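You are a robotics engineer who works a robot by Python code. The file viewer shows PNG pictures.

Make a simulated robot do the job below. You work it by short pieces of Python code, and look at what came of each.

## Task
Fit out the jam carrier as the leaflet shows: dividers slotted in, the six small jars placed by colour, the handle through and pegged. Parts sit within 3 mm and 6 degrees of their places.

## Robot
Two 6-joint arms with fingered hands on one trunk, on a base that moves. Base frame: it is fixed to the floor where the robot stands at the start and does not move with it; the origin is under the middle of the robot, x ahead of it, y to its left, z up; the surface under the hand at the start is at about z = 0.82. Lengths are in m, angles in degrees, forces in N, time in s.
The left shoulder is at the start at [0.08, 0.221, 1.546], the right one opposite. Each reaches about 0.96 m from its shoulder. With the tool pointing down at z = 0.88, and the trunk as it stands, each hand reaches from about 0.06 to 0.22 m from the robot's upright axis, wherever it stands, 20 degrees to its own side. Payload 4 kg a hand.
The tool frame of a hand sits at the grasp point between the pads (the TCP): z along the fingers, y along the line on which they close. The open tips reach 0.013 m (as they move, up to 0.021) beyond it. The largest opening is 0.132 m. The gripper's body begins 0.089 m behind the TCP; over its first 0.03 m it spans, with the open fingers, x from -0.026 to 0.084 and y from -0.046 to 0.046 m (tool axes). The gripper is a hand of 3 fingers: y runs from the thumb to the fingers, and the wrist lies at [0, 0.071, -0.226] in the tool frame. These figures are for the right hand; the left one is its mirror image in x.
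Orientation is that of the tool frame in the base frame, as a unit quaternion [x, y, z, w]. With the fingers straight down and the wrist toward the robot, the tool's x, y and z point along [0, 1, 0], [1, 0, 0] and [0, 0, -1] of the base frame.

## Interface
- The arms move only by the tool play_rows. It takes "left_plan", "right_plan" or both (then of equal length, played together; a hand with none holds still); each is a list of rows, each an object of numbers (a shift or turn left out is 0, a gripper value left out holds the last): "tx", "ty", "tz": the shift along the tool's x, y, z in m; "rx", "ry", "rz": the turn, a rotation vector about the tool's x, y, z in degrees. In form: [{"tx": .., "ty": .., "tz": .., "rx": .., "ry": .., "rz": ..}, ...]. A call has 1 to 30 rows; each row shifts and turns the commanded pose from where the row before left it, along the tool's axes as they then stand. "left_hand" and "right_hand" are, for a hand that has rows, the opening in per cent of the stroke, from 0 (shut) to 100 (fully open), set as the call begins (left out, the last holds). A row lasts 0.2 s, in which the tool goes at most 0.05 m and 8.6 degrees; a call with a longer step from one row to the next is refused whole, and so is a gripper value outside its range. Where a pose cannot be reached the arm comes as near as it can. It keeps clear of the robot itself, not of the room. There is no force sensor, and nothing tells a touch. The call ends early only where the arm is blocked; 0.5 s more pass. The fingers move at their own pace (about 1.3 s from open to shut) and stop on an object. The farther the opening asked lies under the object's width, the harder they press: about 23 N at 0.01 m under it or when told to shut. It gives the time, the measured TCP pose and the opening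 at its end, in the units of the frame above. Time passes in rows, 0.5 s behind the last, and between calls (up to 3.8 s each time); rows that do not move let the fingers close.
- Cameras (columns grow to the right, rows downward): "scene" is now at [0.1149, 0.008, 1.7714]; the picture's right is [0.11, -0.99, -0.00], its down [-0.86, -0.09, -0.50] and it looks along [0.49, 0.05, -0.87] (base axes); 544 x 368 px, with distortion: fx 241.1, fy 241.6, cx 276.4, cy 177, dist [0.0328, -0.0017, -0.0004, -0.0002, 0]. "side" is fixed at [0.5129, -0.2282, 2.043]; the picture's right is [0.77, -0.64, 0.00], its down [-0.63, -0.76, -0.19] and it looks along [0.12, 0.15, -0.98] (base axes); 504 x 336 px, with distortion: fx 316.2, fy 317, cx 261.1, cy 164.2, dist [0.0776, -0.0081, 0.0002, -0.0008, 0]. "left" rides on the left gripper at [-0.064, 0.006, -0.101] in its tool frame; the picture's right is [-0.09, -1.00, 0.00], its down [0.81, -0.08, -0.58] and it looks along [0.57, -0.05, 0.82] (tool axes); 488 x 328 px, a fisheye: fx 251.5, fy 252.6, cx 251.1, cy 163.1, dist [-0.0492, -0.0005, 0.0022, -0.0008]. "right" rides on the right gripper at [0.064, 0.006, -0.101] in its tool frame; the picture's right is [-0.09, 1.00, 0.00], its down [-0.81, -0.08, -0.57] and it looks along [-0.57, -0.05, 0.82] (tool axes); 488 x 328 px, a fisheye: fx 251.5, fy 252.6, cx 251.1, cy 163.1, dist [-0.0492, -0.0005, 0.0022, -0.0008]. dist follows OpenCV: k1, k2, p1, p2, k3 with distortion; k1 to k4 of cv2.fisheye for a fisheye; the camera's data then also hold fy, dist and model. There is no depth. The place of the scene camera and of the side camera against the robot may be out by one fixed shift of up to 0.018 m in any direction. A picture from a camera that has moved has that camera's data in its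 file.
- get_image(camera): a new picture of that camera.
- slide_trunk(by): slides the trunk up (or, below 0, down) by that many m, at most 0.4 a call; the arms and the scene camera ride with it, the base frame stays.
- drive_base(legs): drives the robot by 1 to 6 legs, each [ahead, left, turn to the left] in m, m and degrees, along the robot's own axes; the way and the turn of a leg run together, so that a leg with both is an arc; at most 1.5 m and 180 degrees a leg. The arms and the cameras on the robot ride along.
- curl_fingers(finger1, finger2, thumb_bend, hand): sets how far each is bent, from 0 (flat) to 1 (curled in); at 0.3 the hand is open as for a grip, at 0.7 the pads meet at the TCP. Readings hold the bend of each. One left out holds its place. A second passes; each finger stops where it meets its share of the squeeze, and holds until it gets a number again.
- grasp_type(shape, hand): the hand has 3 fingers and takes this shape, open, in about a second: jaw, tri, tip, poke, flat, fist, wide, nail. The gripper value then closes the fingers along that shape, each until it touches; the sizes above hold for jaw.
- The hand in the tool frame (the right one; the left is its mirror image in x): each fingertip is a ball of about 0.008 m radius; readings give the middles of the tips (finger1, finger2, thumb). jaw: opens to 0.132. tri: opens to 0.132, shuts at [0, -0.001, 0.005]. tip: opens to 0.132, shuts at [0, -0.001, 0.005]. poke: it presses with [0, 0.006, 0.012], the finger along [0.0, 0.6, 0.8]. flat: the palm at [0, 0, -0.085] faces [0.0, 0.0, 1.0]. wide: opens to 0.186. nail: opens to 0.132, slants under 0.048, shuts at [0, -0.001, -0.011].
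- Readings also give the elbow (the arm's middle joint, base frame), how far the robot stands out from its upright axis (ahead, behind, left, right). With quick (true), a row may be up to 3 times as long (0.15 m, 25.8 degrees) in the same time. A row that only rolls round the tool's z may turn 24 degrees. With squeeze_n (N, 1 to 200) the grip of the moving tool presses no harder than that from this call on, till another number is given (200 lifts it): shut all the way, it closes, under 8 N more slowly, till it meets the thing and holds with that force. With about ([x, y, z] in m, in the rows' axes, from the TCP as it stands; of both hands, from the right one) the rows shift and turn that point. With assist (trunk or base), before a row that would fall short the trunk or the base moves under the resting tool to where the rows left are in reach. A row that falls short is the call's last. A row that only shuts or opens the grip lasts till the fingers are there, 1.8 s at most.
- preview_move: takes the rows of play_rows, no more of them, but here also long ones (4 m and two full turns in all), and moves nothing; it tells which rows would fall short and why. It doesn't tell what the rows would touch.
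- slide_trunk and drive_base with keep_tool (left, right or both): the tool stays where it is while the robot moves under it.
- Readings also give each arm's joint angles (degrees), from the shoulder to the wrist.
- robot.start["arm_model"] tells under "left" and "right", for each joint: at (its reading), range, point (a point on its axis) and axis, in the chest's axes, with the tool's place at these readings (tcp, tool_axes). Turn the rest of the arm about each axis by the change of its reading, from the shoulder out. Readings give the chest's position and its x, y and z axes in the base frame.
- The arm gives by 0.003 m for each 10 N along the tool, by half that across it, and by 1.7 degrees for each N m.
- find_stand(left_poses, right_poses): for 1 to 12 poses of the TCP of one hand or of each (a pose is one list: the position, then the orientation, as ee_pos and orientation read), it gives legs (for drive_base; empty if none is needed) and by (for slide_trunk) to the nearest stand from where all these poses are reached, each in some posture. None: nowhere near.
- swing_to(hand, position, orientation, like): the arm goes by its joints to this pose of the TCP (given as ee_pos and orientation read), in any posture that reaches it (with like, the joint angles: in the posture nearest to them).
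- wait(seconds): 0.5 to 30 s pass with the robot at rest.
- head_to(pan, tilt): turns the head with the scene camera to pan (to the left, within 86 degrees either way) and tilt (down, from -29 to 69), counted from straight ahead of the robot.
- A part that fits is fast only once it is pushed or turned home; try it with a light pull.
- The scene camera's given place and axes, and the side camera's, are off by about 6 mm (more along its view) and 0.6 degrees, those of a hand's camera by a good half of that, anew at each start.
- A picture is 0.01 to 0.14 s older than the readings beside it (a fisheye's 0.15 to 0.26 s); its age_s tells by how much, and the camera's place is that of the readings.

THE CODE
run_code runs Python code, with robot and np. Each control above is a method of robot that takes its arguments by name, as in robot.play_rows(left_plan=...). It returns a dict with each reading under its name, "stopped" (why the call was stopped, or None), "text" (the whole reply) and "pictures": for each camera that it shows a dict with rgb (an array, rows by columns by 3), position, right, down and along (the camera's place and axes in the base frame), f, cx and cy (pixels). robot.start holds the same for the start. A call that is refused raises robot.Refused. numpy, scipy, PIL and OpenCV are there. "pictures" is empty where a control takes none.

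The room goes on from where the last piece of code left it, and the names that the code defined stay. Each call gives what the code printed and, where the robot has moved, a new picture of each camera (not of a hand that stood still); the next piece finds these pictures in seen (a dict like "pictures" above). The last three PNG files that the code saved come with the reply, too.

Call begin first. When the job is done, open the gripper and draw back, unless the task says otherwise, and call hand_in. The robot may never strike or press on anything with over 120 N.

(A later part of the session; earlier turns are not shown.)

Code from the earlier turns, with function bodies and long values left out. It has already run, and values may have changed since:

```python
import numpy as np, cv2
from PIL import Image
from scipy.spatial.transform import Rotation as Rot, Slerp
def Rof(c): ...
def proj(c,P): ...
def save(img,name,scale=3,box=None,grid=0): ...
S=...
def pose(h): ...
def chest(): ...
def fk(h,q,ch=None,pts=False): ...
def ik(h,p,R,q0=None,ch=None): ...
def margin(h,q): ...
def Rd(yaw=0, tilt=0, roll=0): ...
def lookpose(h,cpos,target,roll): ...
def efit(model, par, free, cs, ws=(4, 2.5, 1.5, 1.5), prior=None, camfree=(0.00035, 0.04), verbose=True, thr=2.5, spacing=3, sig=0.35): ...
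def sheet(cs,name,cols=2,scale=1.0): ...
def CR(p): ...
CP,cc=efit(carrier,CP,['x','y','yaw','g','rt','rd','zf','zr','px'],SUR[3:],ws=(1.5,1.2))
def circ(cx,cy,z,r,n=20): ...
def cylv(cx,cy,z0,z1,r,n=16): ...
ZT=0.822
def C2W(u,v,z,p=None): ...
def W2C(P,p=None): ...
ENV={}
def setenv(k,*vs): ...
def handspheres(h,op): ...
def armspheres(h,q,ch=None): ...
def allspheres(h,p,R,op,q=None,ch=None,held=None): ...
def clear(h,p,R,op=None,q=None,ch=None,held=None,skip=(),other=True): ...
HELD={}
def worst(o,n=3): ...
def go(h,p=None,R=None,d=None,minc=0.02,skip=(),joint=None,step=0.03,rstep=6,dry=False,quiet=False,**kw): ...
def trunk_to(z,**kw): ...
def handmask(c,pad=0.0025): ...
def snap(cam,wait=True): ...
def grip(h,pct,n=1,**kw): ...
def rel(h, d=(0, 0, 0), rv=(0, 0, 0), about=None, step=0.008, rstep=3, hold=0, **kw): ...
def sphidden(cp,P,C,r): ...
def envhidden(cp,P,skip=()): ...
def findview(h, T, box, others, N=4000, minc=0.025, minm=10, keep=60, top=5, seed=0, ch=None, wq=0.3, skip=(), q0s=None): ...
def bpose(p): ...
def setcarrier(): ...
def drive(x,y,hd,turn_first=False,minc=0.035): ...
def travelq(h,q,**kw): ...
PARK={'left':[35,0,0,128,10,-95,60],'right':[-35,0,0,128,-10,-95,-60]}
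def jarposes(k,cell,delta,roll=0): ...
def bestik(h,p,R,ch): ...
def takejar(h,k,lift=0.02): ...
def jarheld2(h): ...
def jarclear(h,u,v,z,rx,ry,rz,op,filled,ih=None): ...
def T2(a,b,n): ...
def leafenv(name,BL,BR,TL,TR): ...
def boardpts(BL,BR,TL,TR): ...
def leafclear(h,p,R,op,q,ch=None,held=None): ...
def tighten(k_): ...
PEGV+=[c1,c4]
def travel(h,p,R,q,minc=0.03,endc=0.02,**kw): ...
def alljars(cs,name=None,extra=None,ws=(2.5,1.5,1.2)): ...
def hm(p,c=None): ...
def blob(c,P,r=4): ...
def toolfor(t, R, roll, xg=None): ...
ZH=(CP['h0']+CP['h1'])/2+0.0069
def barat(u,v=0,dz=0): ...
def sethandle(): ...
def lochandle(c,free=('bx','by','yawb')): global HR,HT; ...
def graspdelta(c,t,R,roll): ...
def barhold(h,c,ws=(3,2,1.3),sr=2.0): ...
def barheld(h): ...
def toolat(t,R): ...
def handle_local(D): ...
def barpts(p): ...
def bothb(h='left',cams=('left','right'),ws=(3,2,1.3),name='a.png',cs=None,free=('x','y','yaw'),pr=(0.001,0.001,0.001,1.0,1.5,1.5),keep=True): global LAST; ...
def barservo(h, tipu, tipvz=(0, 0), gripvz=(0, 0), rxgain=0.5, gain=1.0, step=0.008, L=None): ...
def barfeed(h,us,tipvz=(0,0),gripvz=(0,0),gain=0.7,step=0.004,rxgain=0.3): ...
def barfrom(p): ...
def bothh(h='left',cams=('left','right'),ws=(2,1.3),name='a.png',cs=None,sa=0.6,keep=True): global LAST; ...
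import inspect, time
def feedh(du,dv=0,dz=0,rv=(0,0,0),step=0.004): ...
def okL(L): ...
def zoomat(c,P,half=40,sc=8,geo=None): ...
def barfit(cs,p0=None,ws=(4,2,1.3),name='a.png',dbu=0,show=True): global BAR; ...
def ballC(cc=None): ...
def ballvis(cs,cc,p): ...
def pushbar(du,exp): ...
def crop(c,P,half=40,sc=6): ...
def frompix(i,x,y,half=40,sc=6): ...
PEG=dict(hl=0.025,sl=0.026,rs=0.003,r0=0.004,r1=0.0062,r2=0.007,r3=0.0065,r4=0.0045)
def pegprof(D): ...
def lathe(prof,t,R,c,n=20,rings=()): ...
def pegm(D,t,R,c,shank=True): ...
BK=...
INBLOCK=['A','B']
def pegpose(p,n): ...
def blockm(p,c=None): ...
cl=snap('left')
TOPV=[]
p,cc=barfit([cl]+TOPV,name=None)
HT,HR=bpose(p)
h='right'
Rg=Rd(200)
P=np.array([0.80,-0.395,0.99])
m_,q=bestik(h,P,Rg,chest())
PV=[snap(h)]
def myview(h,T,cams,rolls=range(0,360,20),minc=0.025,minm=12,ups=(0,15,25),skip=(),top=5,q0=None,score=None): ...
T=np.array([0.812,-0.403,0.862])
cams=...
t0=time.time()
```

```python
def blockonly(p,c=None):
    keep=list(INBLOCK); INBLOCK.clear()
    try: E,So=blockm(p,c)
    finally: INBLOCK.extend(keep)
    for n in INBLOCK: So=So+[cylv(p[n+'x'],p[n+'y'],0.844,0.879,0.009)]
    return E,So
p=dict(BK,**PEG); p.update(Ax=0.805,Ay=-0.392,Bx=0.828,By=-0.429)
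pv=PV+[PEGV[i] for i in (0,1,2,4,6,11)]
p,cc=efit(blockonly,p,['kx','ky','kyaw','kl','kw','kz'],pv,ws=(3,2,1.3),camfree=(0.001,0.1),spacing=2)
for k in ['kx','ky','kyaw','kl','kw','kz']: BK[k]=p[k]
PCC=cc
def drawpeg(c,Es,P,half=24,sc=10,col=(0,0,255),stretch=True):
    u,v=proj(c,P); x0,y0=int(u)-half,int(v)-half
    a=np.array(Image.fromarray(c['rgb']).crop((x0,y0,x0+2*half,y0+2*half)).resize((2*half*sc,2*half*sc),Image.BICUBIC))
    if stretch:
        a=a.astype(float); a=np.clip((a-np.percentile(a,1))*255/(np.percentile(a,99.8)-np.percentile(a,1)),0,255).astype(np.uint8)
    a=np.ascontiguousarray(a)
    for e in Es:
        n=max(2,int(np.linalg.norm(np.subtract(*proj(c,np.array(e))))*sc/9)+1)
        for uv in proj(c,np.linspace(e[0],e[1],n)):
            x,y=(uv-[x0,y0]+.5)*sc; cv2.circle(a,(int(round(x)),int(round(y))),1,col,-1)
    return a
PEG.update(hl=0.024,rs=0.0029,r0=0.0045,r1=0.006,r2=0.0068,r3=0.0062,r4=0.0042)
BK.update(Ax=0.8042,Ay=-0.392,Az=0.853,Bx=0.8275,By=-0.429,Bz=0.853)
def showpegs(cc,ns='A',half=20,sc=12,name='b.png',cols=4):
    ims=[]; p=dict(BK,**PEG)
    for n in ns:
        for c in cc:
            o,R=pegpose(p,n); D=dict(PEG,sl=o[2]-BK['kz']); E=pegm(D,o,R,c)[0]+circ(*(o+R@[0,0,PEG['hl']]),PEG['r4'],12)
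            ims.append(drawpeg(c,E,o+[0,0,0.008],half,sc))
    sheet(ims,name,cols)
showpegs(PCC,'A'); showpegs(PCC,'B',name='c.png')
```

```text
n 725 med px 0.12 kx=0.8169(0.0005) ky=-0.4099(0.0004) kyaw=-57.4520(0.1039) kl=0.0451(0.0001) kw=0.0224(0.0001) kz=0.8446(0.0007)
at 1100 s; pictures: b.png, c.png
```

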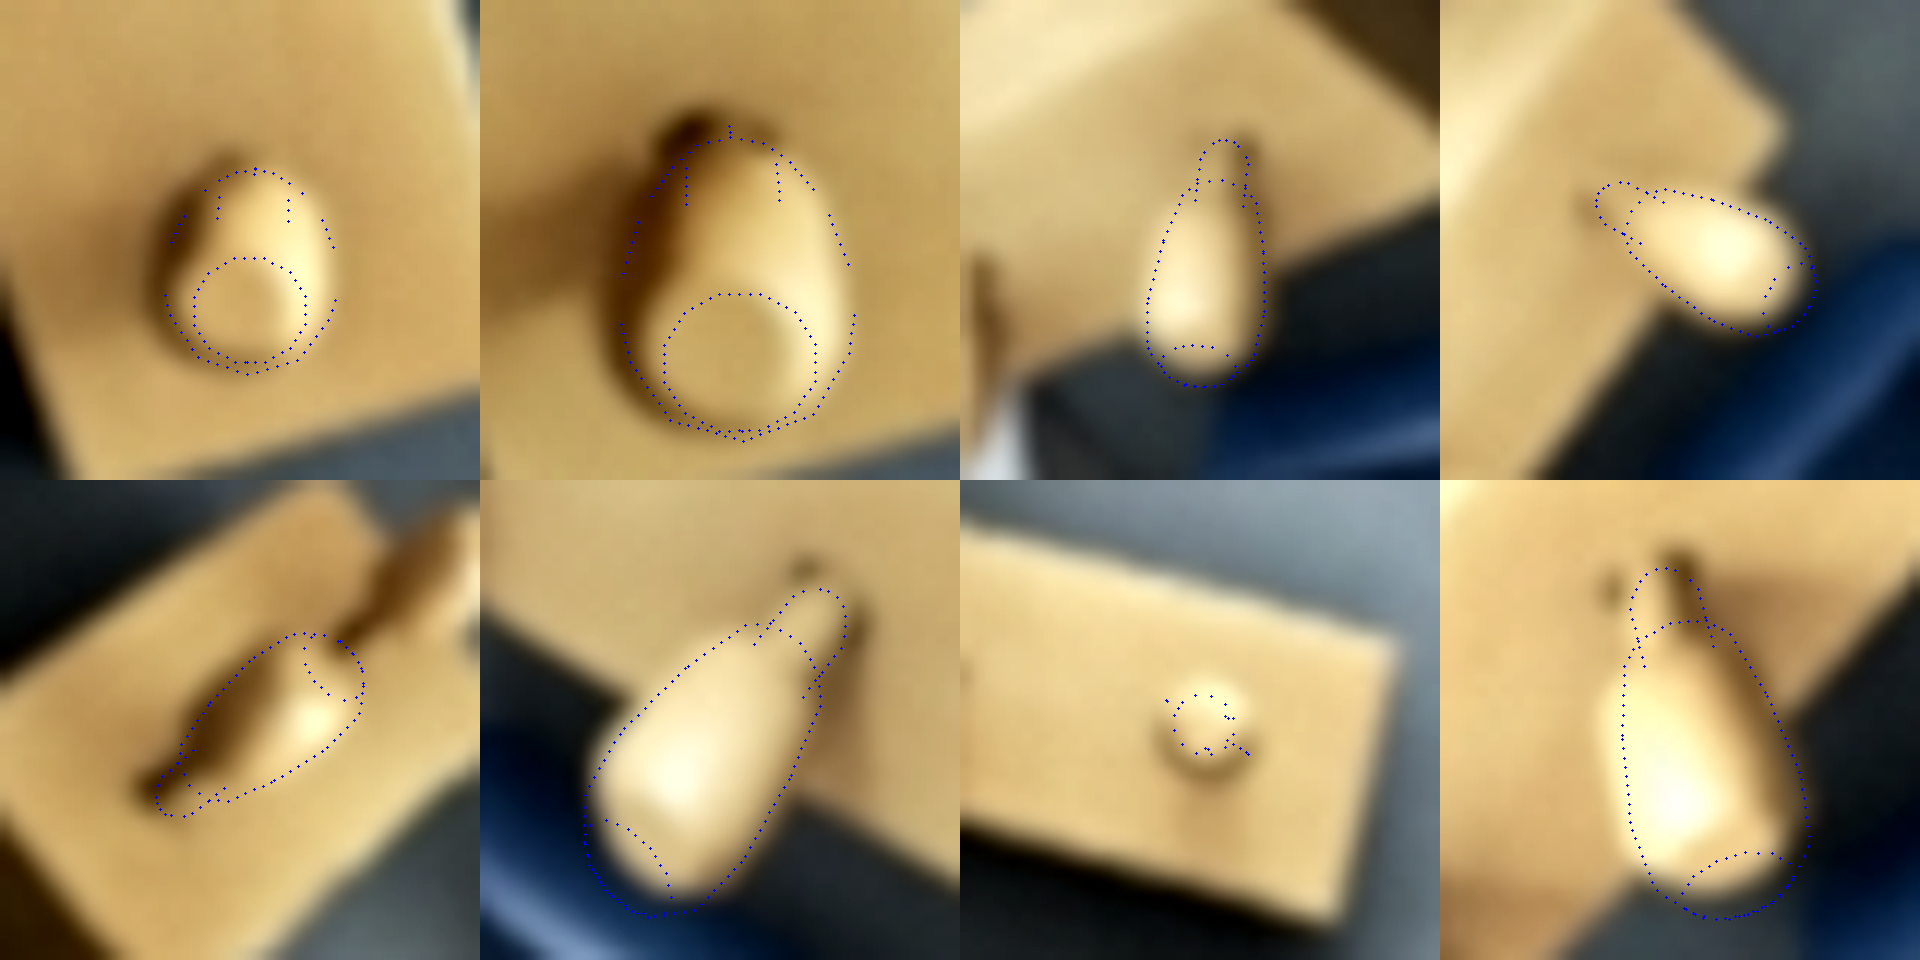

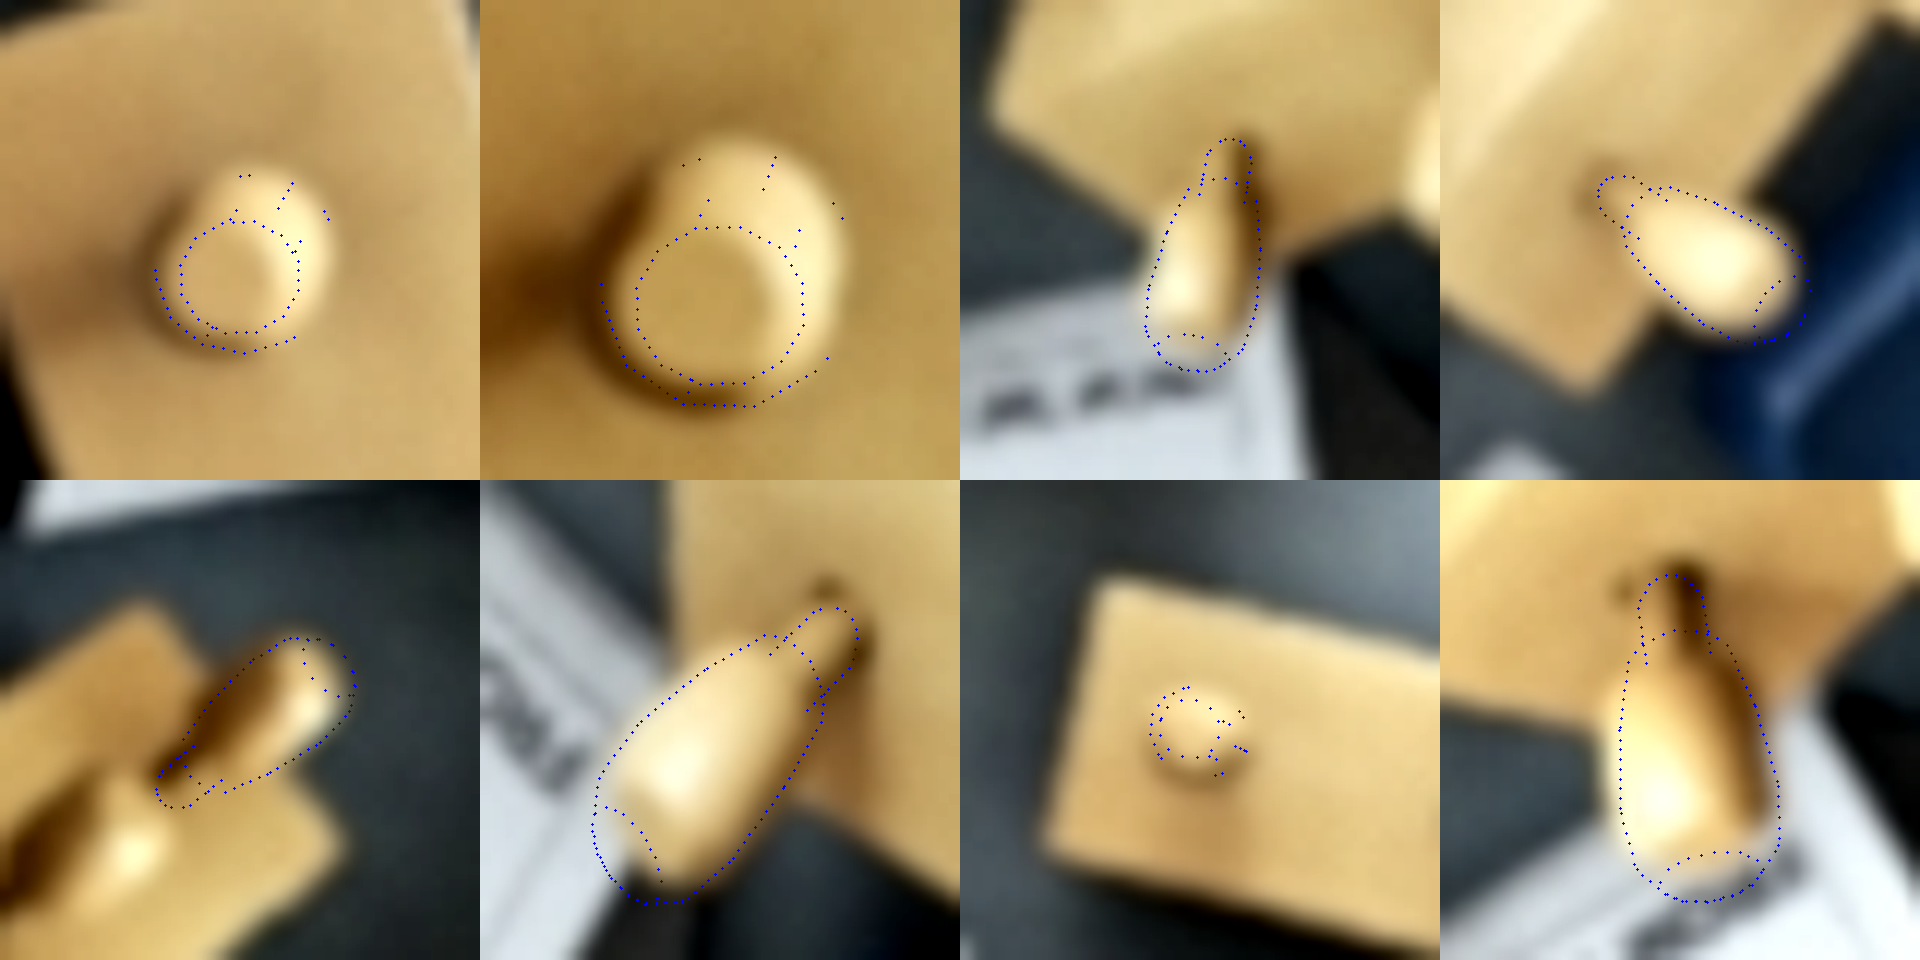

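```python
PEG.update(hl=0.023,r0=0.0045,r1=0.0066,r2=0.007,r3=0.0063,r4=0.0042)
BK.update(Ax=0.8050,Ay=-0.3917,Az=0.852,Bx=0.8282,By=-0.4290,Bz=0.852)
setenv('pegA',cylv(BK['Ax'],BK['Ay'],0.844,0.875,0.0072)); setenv('pegB',cylv(BK['Bx'],BK['By'],0.844,0.875,0.0072))
def blocktool(c,name='a.png',ns=None):
    # the tool's pose against the fitted block, from the hand's own picture
    p=dict(BK,**PEG); p,cc=efit(blockonly,p,['kx','ky','kz'],[c],ws=(3,2,1.3),camfree=None,spacing=2,verbose=False,prior=dict(kz=(BK['kz'],0.001)))
    d=np.array([p[k]-BK[k] for k in('kx','ky','kz')]); print('block seen off by',(d*1000).round(1))
    c2=dict(c,position=np.array(c['position'])-d); tp,tR=c['tool']
    ims=[]
    for n in (ns or INBLOCK):
        o,R=pegpose(dict(BK),n); D=dict(PEG,sl=o[2]-BK['kz']); E=pegm(D,o,R,c2)[0]+circ(*(o+R@[0,0,PEG['hl']]),PEG['r4'],12)
        ims.append(drawpeg(c2,E,o+[0,0,0.010],32,10)); print(n,'top in tool',(tR.T@(o+R@[0,0,PEG['hl']]+d-tp)*1000).round(1))
    if name: sheet(ims,name,2)
    return d
grip(h,26,4)
GY=0.0025
def overpeg(n,R,ztop,d=np.zeros(3)):
    return np.array([BK[n+'x'],BK[n+'y'],BK[n+'z']+PEG['hl']])+d-R@[0,GY,ztop]
d=blocktool(PV[1],None)
go(h,overpeg('A',Rg,0.018,d),Rg,minc=0.005,step=0.01)
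c=snap(h); d=blocktool(c); print(S['right_opening'],S['right_fingertips'])
```

```text
block seen off by [-0.4 -0.6 -0.5]
A top in tool [-1.4  0.5 50.7]
B top in tool [41.6 -8.6 50.8]
right t 1102 [ 0.8049 -0.3923  0.8913] err [-2.1 -0.8 -1.2] 0.0 deg q [ 65.  14.   0.  70.  36. -63. 114.] m 42 err 0 | pegA:ftip 11 tray:thumb 27 pegB:ftip 29
block seen off by [-1.1 -0.5 -1.6]
A top in tool [-0.   1.7 18.2]
B top in tool [43.  -7.4 18.2]
0.0354 [[0.0114, 0.026, 0.0054], [-0.0116, 0.0249, 0.0056], [0.0002, -0.0256, 0.0044]]
at 1103 s; pictures: scene, right, side, a.png
```

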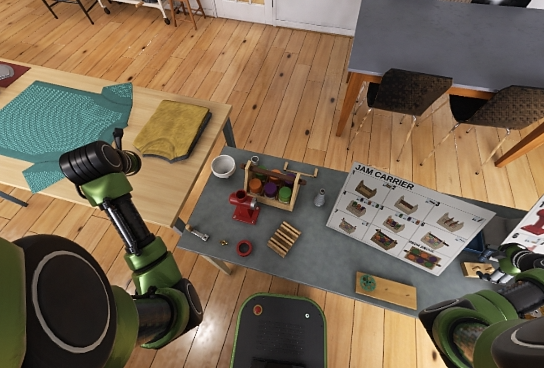

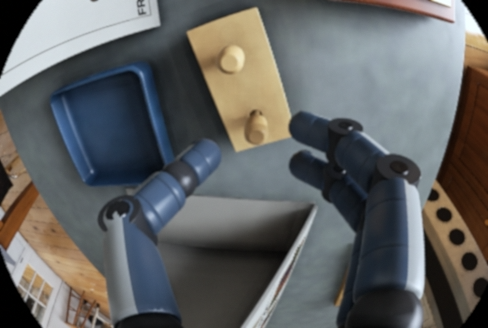

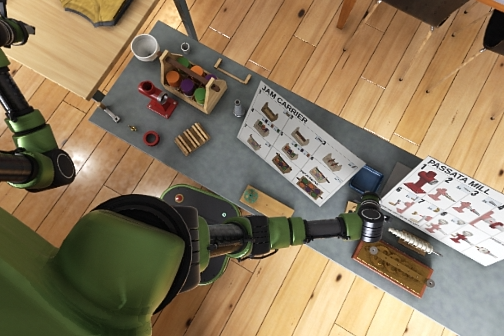

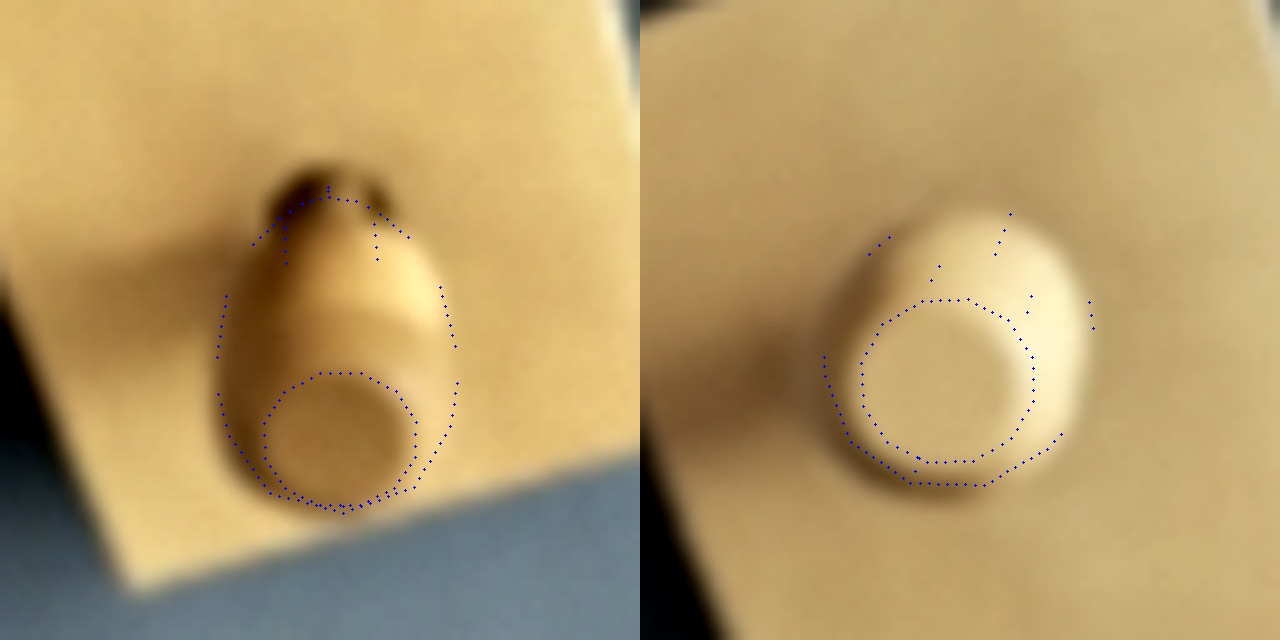

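```python
tp,tR=pose(h)
rel(h,tR@np.array([-0.0002,-0.001,0.0205]),step=0.005)
c=snap(h); d=blocktool(c,'b.png',['A'])
```

```text
block seen off by [-0.5  0.  -1.6]
A top in tool [ 0.6  2.6 -2.2]
at 1105 s; pictures: scene, right, side, b.png
```

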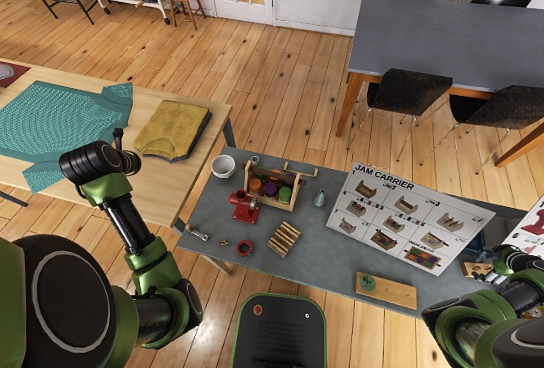

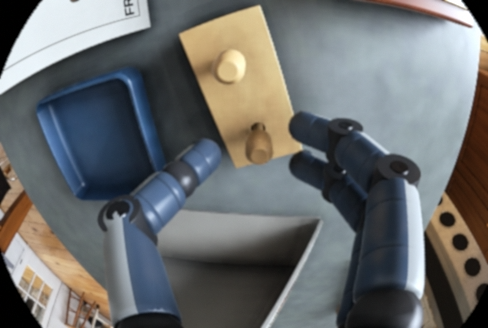

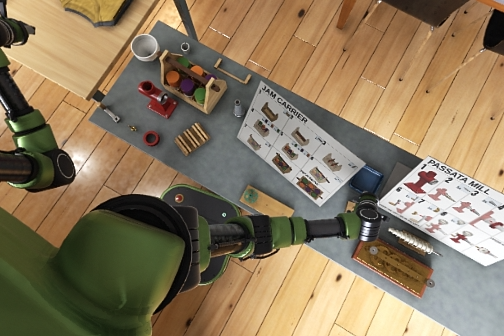

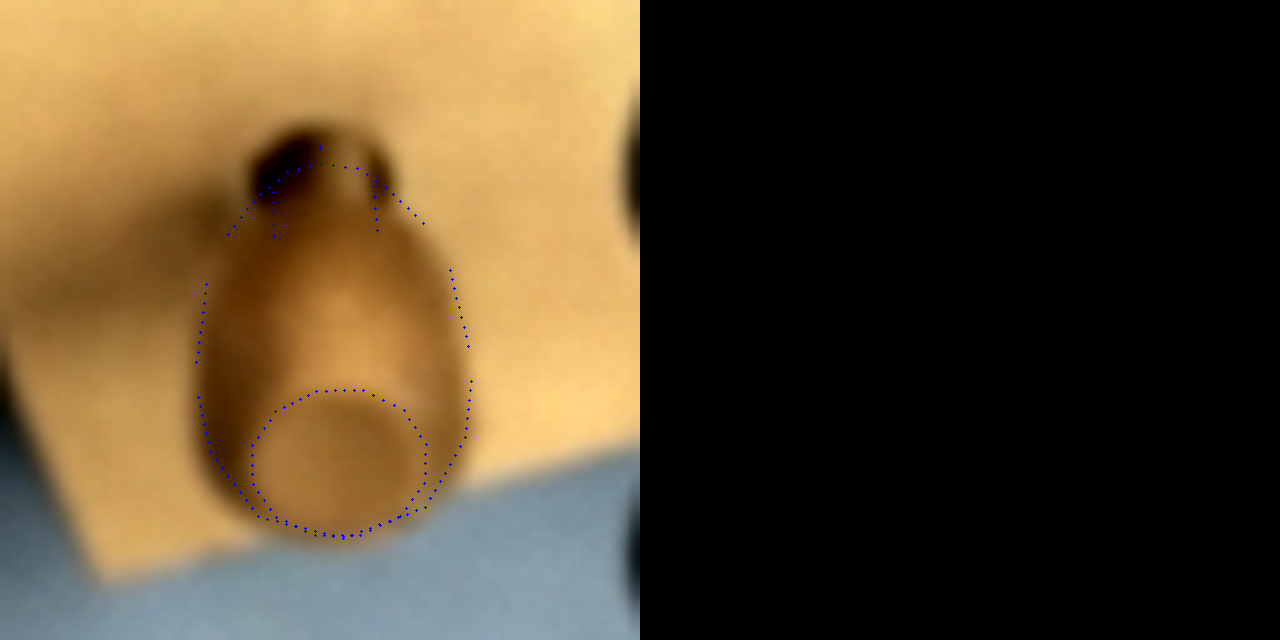

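```python
tp,tR=pose(h)
rel(h,tR@np.array([0.0004,0,0.0008]),step=0.005)
grip(h,0,10,squeeze_n=7)
print(S['right_opening'],S['right_fingertips'])
c=snap(h); d=blocktool(c,'b.png',['A'])
```

```text
0.0055 [[0.0125, 0.0126, 0.0053], [-0.012, 0.0052, 0.0035], [0.0008, -0.01, 0.0033]]
block seen off by [-1.   0.4 -1.4]
A top in tool [ 0.5  2.3 -3. ]
at 1109 s; pictures: scene, right, side, b.png
```

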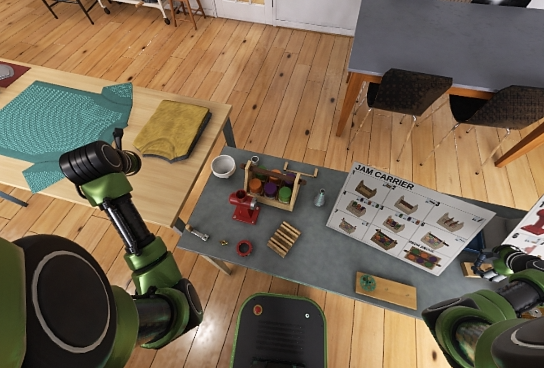

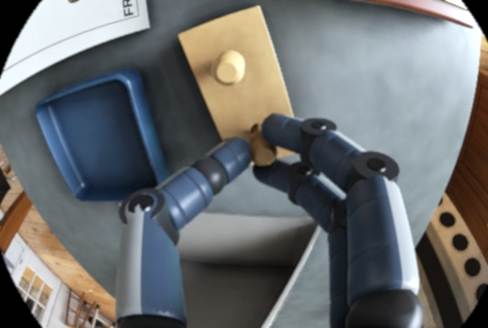

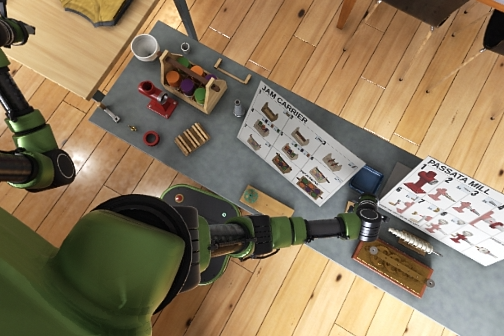

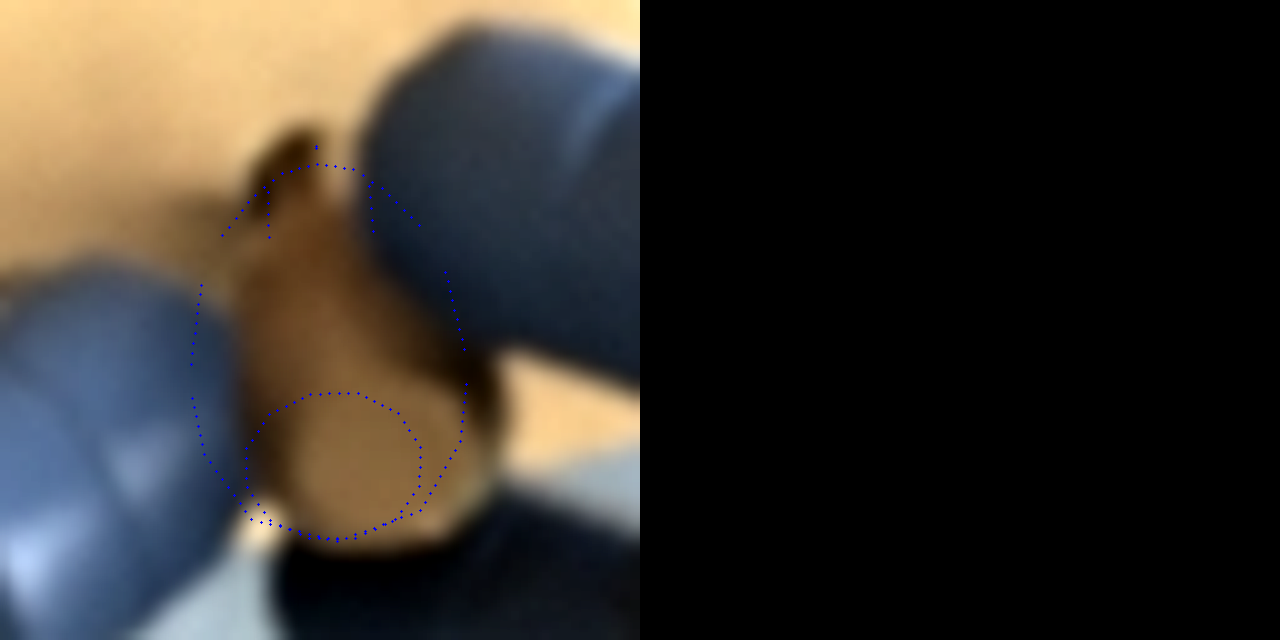

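```python
rel(h,np.array([0,0,0.010]),step=0.003)
print(S['right_opening'],S['right_fingertips'])
c=snap(h); d=blocktool(c,'b.png',['A'])
```

```text
0.0049 [[0.0125, 0.0126, 0.0053], [-0.0122, 0.0061, 0.0045], [0.0008, -0.01, 0.0033]]
block seen off by [-0.6 -0.9 -1.5]
A top in tool [1.  2.4 6.3]
at 1111 s; pictures: scene, right, side, b.png
```

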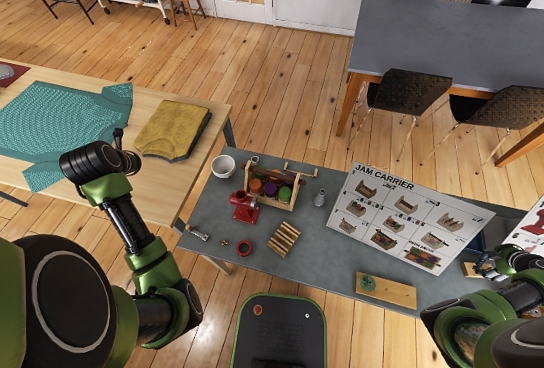

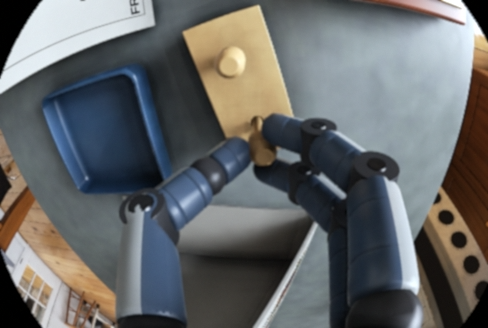

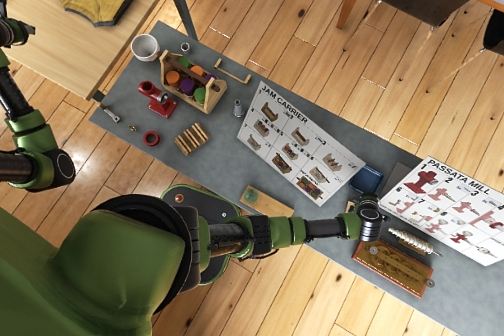

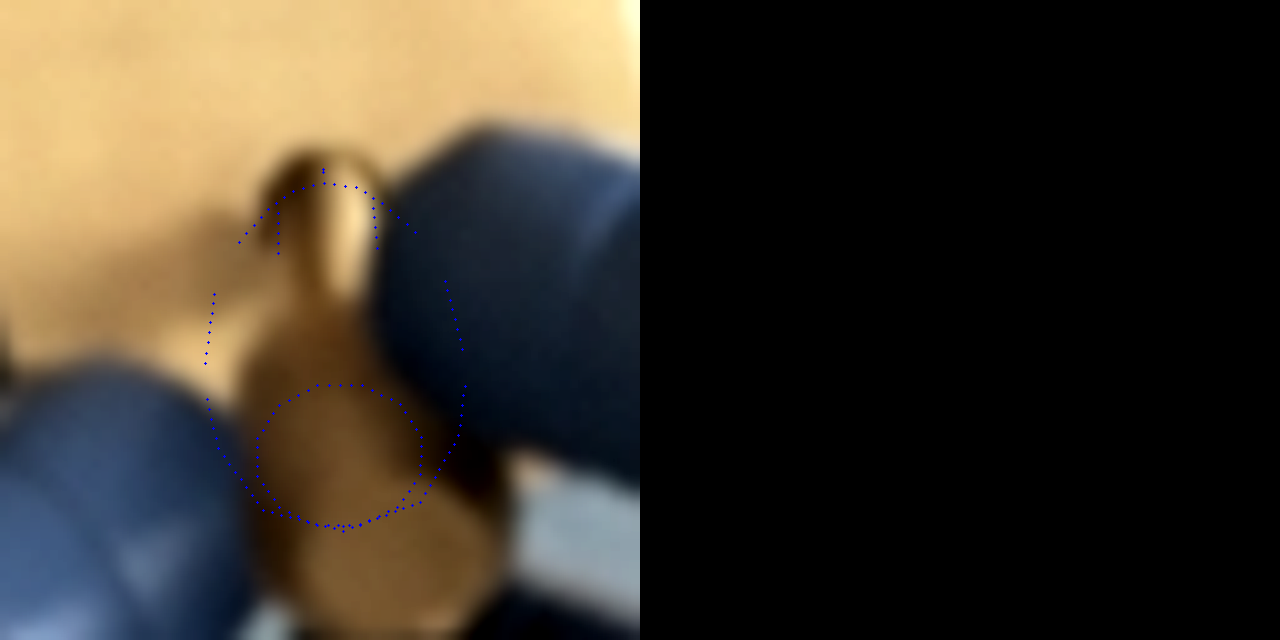

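```python
rel(h,np.array([0,0,0.025]),step=0.005)
INBLOCK.remove('A'); ENV.pop('pegA')
c1=snap(h); d=blocktool(c1,None)
HELD[h]=(np.array([[0.001,0.003,z] for z in (0.005,0.015,0.025,0.035,0.045)]),np.array([0.007,0.007,0.004,0.004,0.004]))
go(h,np.array([0.78,-0.40,1.0]),Rg,minc=0.004)
c2=snap(h); print(S['right_opening'],S['right_fingertips'])
sheet([save(c,None,8,(215,70,305,180)) for c in (c1,c2)],'b.png',2)
```

```text
block seen off by [-1.  -0.9 -1.1]
B top in tool [44.5 -5.6 31.3]
right t 1114 [ 0.7809 -0.3995  0.9994] err [ 0.9  0.5 -0.6] 0.1 deg q [ 68.  10.   0.  93.  33. -80. 123.] m 35 err 0 | pegblock:held 12 pegB:ftip 21 table:held 34
0.0057 [[0.0114, 0.0114, 0.0031], [-0.0124, 0.0057, 0.0034], [0.0008, -0.01, 0.0033]]
at 1115 s; pictures: scene, right, side, b.png
```

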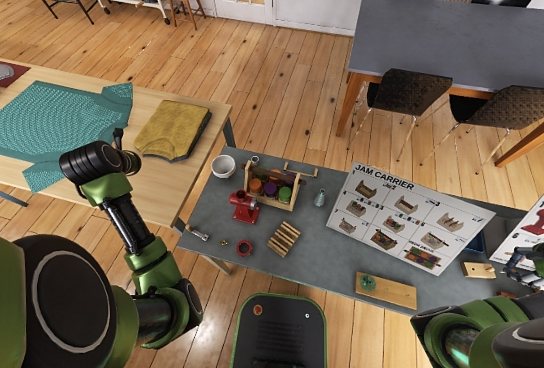

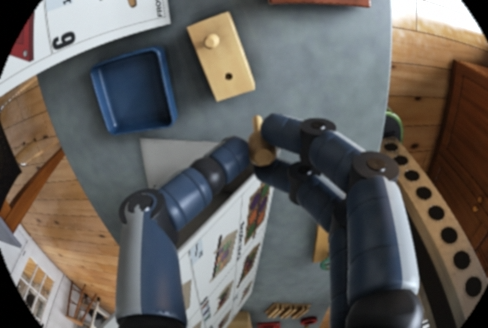

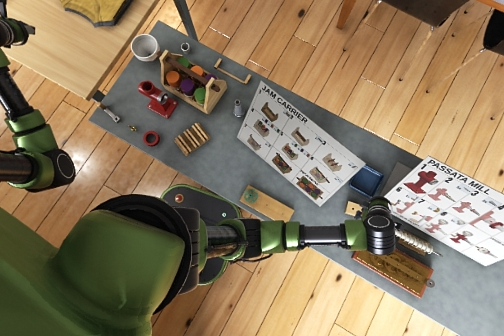

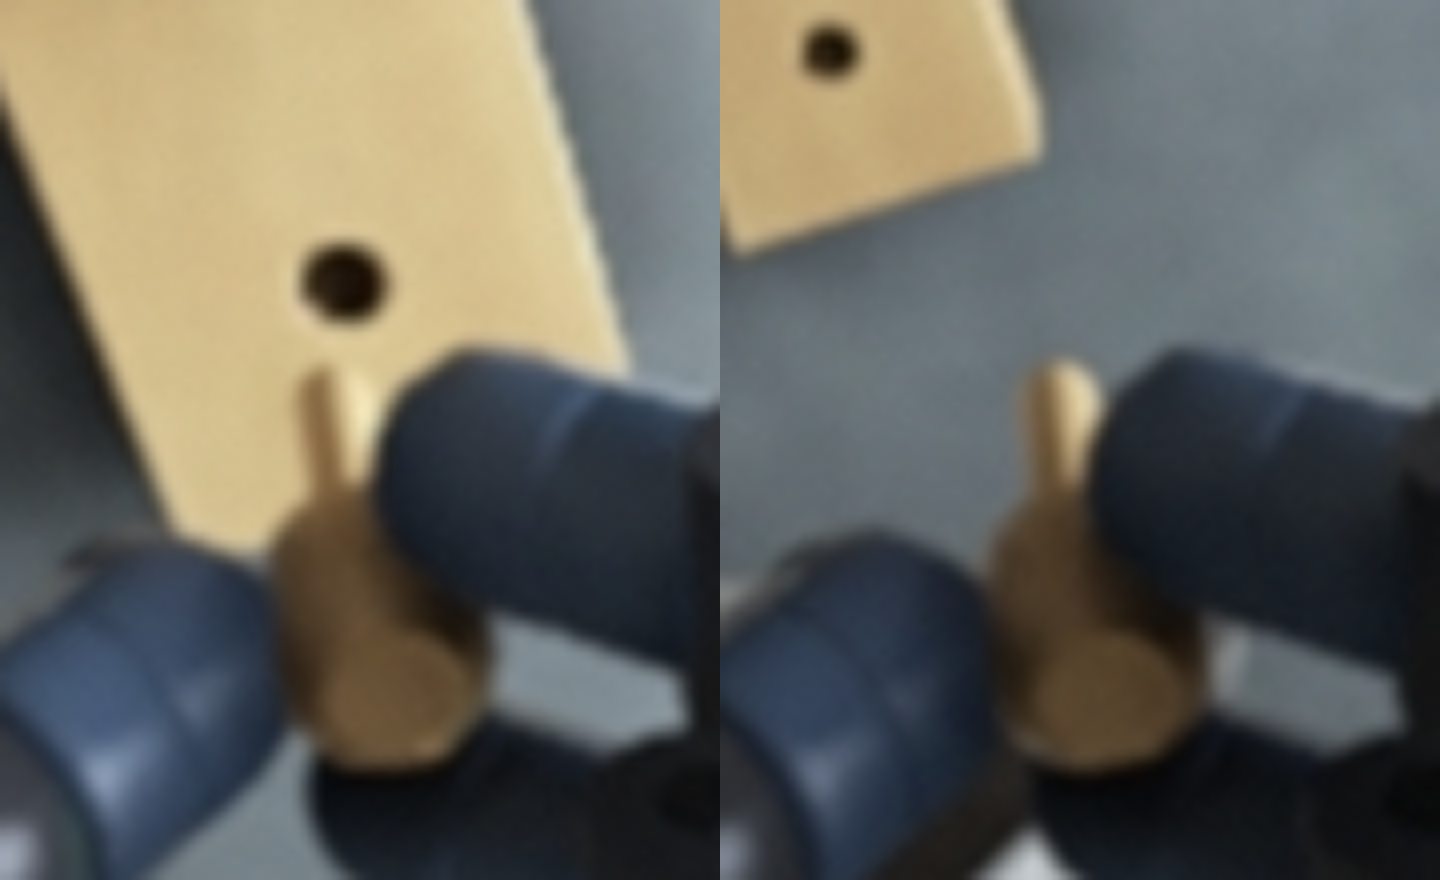

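```python
Rl=Rd(288.1)
for yw in (258,273,288,300):
  for z in (1.06,1.005):
    P=C2W(-0.1126,0,z); q,e=ik(h,P,Rd(yw),[-10,20,0,70,30,-70,130]); print(yw,z,q.round(),round(e,2),round(margin(h,q)),worst(clear(h,P,Rd(yw),None,q,None,HELD[h])))
```

```text
258 1.06 [-37.  39.   0.  58.   9. -58. 166.] 0.0 6 carrier:held 23 handle:held 38 mill:finger 99
258 1.005 [-37.  40.   0.  47.  10. -48. 164.] 0.0 8 handle:held -7 carrier:held -1 jin2:held 44
273 1.06 [-35.  40.   0.  55.  20. -61. 147.] 0.0 25 carrier:held 23 handle:held 38 jin0:held 99
273 1.005 [-35.  42.   0.  43.  23. -51. 143.] 0.0 29 handle:held -7 carrier:held -1 jin2:held 44
288 1.06 [-34.  43.   0.  51.  30. -66. 130.] 0.0 42 carrier:held 23 handle:held 38 jin0:held 99
288 1.005 [-34.  45.   0.  37.  33. -56. 123.] 0.0 35 handle:held -7 carrier:held -1 jin2:held 44
300 1.06 [-33.  46.   0.  45.  35. -71. 117.] 0.0 43 carrier:held 23 handle:held 38 jin0:held 99
300 1.005 [-33.  50.   0.  28.  39. -60. 108.] 0.0 26 handle:held -7 carrier:held -1 jin2:held 44
at 1115 s; pictures: none, as the robot has not moved
```

```python
P=C2W(-0.1126,0,1.075); q,e=ik(h,P,Rl,[-34,43,0,51,30,-66,130])
travel(h,P,Rl,q)
c3=snap(h); print(S['right_opening'],S['right_fingertips'])
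sheet([save(c,None,8,(215,70,305,180)) for c in (c2,c3)],'b.png',2)
```

```text
right t 1125 [0.6198 0.4768 1.0704] err [ 0.3  1.4 -4.6] 0.3 deg q [-34.  43.   0.  53.  29. -68. 131.] m 8 err 0 | carrier:held 38 leaflet:held 48 handle:held 53
0.0056 [[0.0114, 0.0114, 0.0031], [-0.0117, 0.0079, 0.0037], [0.0008, -0.01, 0.0033]]
at 1125 s; pictures: scene, right, side, b.png
```

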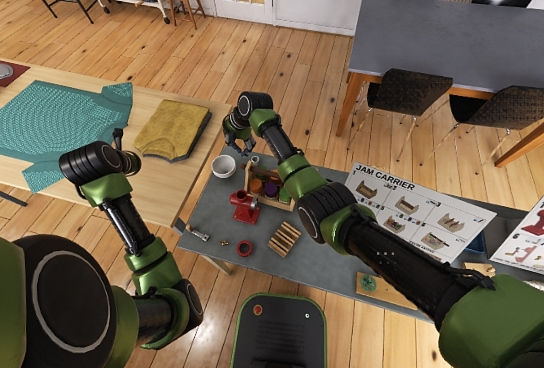

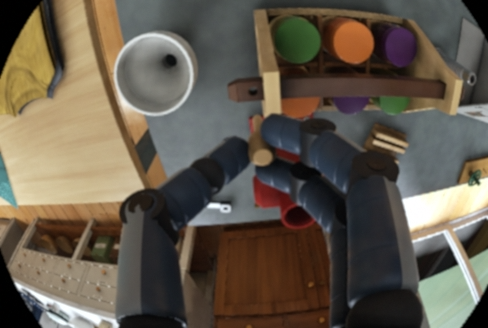

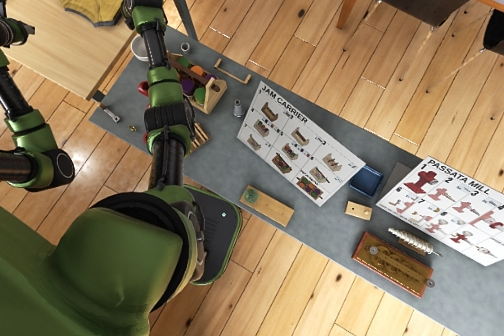

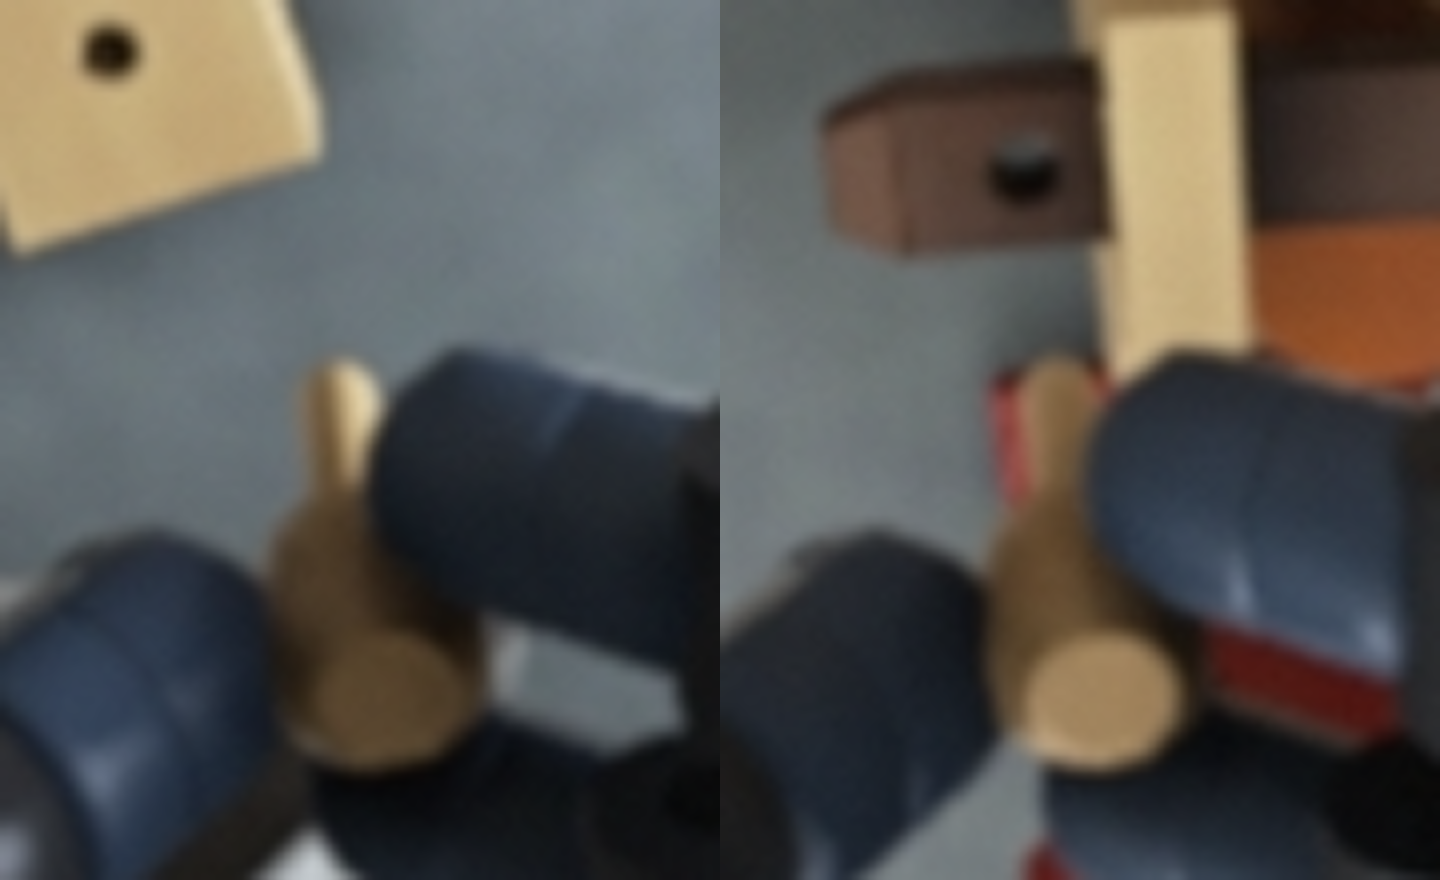

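```python
T=C2W(-0.1126,0,0.99)
cp=C2W(-0.24,-0.02,1.03)
print(envhidden(cp,np.atleast_2d(T),()))
for ro in (0,30,90,180,270):
    p0,R0=lookpose('left',cp,T,ro); q,e=ik('left',p0,R0,S['left_joint angles']); print(ro,W2C(p0).round(3),(CR(CP).T@R0).round(2).tolist(),q.round(),round(e,1),worst(clear('left',p0,R0,None,q)))
```

```text
[False]
0 [-0.126 -0.002  0.999] [[0.29, -0.18, 0.94], [0.14, 0.98, 0.15], [-0.95, 0.09, 0.31]] [  22.   46.    0.    4.   51. -115.  -62.] 122.2 bowl:wrist -4 carrier:ftip 13 handle:ftip 23
30 [-0.126 -0.004  0.998] [[0.27, -0.01, 0.96], [0.54, 0.83, -0.14], [-0.8, 0.55, 0.23]] [  19.   47.    0.   12.   31. -112.  -90.] 119.4 bowl:box 6 carrier:ttip 11 other:ftip/held 13
90 [-0.126 -0.007  0.994] [[0.44, 0.25, 0.86], [0.89, -0.04, -0.45], [-0.08, 0.97, -0.24]] [ 17.  54.   0.   2.  38. -72. 172.] 163.6 other:ftip/held -9 handle:ttip 0 carrier:ttip 22
180 [-0.128 -0.002  0.99 ] [[0.79, 0.08, 0.6], [0.03, -1.0, 0.09], [0.61, -0.06, -0.79]] [ 16.  18.   0.  72.  51. -64. 157.] 0.0 other:box/thumb -7 carrier:ftip 13 handle:ttip 23
270 [-0.128  0.002  0.995] [[0.64, -0.35, 0.68], [-0.72, 0.02, 0.69], [-0.26, -0.94, -0.24]] [  24.   34.    0.   12.  107. -106.   32.] 9.4 other:ttip/held -8 handle:ftip 0 carrier:ftip 19
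at 1125 s; pictures: none, as the robot has not moved
```

```python
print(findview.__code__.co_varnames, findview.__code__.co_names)
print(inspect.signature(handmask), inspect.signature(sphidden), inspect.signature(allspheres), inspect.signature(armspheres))
cL=snap('left'); tpL,tRL=cL['tool']; CAMT={'left':(tRL.T@(np.array(cL['position'])-tpL),tRL.T@Rof(cL))}
print(CAMT['left'], np.allclose(Rof(cL)[:,2],cL['along'],atol=1e-3))
t0=time.time(); 
for i in range(20): clear('left',tpL,tRL,None,np.array(S['left_joint angles']))
print((time.time()-t0)/20); t0=time.time()
for i in range(200): fk('left',np.array(S['left_joint angles']))
print((time.time()-t0)/200)
```

```text
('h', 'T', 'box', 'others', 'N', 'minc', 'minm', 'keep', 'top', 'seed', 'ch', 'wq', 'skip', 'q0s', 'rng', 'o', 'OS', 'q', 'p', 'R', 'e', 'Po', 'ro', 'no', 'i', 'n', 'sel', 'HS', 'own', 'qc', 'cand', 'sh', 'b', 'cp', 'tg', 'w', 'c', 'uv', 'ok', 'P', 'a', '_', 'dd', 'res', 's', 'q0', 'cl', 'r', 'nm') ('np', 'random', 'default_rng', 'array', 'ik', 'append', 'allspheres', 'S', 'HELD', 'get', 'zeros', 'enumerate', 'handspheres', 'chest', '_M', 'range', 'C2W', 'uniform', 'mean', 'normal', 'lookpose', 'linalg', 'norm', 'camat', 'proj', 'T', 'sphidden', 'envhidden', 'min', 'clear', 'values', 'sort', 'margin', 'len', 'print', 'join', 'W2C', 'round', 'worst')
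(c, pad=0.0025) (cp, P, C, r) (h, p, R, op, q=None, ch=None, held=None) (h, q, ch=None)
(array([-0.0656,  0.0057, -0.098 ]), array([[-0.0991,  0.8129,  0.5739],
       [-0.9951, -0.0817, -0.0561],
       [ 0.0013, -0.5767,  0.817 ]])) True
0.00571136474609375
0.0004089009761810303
at 1126 s; pictures: scene, side
```

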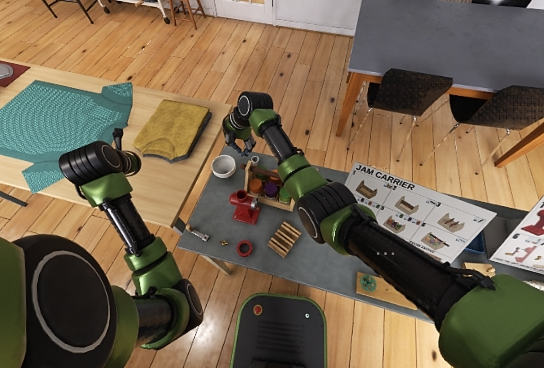

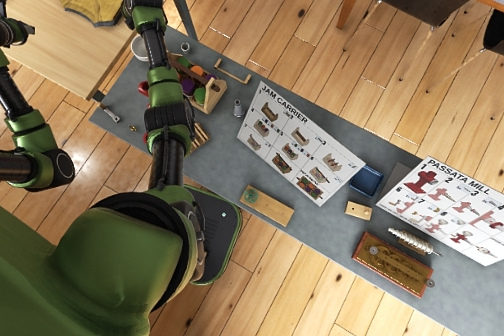

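```python
cR=snap('right',False); tpR,tRR=cR['tool']; CAMT['right']=(tRR.T@(np.array(cR['position'])-tpR),tRR.T@Rof(cR)); CAM0={'left':cL,'right':cR}
def optview(hv,T,others,want,seeds,minc=0.025,mino=0.03,minm=12,iters=1500,wd=0.25,op=None,seed=0,edge=25):
    ho='right' if hv=='left' else 'left'; rng=np.random.default_rng(seed); T=np.atleast_2d(T); Tm=T.mean(0); want=np.array(want)/np.linalg.norm(want)
    op=op or S[hv+'_opening']; OS=[]
    for p,R,q,oo in others: OS.append(allspheres(ho,p,R,oo,q,None,None)[:2])
    Po=np.vstack([o[0] for o in OS]); ro=np.concatenate([o[1] for o in OS]); HS=handspheres(hv,op); own=np.array([n not in('cam','palm','box','wrist') for n in HS[2]])
    c0=dict(CAM0[hv],position=CAMT[hv][0],right=CAMT[hv][1][:,0],down=CAMT[hv][1][:,1],along=CAMT[hv][1][:,2])
    def cost(q,bound=1e9,verbose=False):
        p,R=fk(hv,q); cp=p+R@CAMT[hv][0]; v=cp-Tm; d=np.linalg.norm(v); ang=np.degrees(np.arccos(np.clip(v@want/d,-1,1)))
        Tl=(T-p)@R; al=(Tl-CAMT[hv][0])@CAMT[hv][1][:,2]
        J=d*100+wd*ang+max(0,minm-margin(hv,q))*3
        if (al<0.01).any(): return J+300-al.min()*300
        uv=proj(c0,Tl); J+=0.5*(np.maximum(0,edge-uv[:,1]).max()+np.maximum(0,uv[:,1]-270).max()+np.maximum(0,np.hypot(uv[:,0]-251,uv[:,1]-163)-215).max())
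        if J>bound: return J
        J+=15*sphidden(CAMT[hv][0],Tl,HS[0][own],HS[1][own]+0.004).mean()+15*sphidden(CAMT[hv][0],Tl,HS[0][own],HS[1][own]+0.001).any()
        J+=20*sphidden(cp,T[:2],Po,ro).mean()
        if J>bound: return J
        Ps,rs=allspheres(hv,p,R,op,q,None,None)[:2]; dd=(np.linalg.norm(Ps[:,None]-Po[None],axis=2)-rs[:,None]-ro[None]).min(); J+=max(0,mino-dd)*2000
        if J>bound: return J
        o=clear(hv,p,R,op,q,None,None,(),False); mc=min(v_[0] for v_ in o.values()); J+=max(0,minc-mc)*2000
        if J>bound: return J
        J+=30*envhidden(cp,T,('handle',)).mean()
        if verbose: print('J %.1f d %.3f ang %.0f cam'%(J,d,ang),W2C(cp).round(3),'uv',uv.mean(0).round(),'q',q.round(),'other %.0f'%(dd*1000),worst(o))
        return J
    res=[]
    for q in seeds:
        q=np.array(q,float); J=cost(q)
        for i in range(iters):
            s=rng.choice([1,3,8,20]); q2=q+rng.normal(size=7)*s*np.array([.4,.4,0,.6,1.5,1.2,2])*(rng.random(7)<0.7)
            J2=cost(q2,J)
            if J2<J: q,J=q2,J2
        res.append((J,q)); cost(q,verbose=True)
    res.sort(key=lambda a:a[0]); return res
oth=[]
for z in (1.07,1.03,0.998):
    P=C2W(-0.1126,0,z); q,e=ik('right',P,Rl,S['right_joint angles']); oth.append((P,Rl,q,0.03))
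T=np.array([C2W(-0.1126,0,z) for z in (0.976,0.985,1.02,1.04)])
t0=time.time()
res=optview('left',T,oth,CR(CP)@[-1,-0.2,0.35],[[16,18,0,72,51,-64,157],[25,25,0,70,40,-80,140],[20,30,0,50,60,-90,90],[20,30,0,60,-40,-90,-120],[10,30,0,60,0,-80,0],[30,30,0,60,60,-100,40]],iters=1200)
print(time.time()-t0)
```

```text
J 21.6 d 0.142 ang 30 cam [-0.207 -0.086  1.067] uv [397.  81.] q [ 23.  -2.   0.  90.  72. -76.  76.] other 31 mill:ftip 26 carrier:ttip 26 handle:ttip 38
J 31.4 d 0.190 ang 10 cam [-0.298 -0.027  1.038] uv [273. 211.] q [ 21.  24.   0.  65.  48. -74. 152.] other 31 handle:ttip 44 mill:ftip 62 carrier:ftip 65
J 20.6 d 0.155 ang 20 cam [-0.255 -0.062  1.012] uv [413.  71.] q [  29.   25.    0.   48.   82. -101.  120.] other 30 mill:ftip 25 carrier:ttip 39 handle:ttip 52
J 23.4 d 0.193 ang 16 cam [-0.289 -0.075  1.03 ] uv [73. 82.] q [  20.   23.    0.   68.    7.  -63. -117.] other 31 bowl:ttip 45 handle:finger 63 carrier:finger 93
J 24.3 d 0.206 ang 15 cam [-0.281 -0.081  1.093] uv [ 74. 100.] q [  14.   30.    0.   66.  -16.  -86. -110.] other 30 bowl:ttip 67 handle:ftip 72 carrier:finger 96
J 20.9 d 0.157 ang 20 cam [-0.257 -0.062  1.014] uv [456. 129.] q [  26.   28.    0.   50.   67. -103.  130.] other 30 carrier:thumb 37 mill:ftip 41 handle:thumb 51
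9.715384244918823
at 1126 s; pictures: none, as the robot has not moved
```

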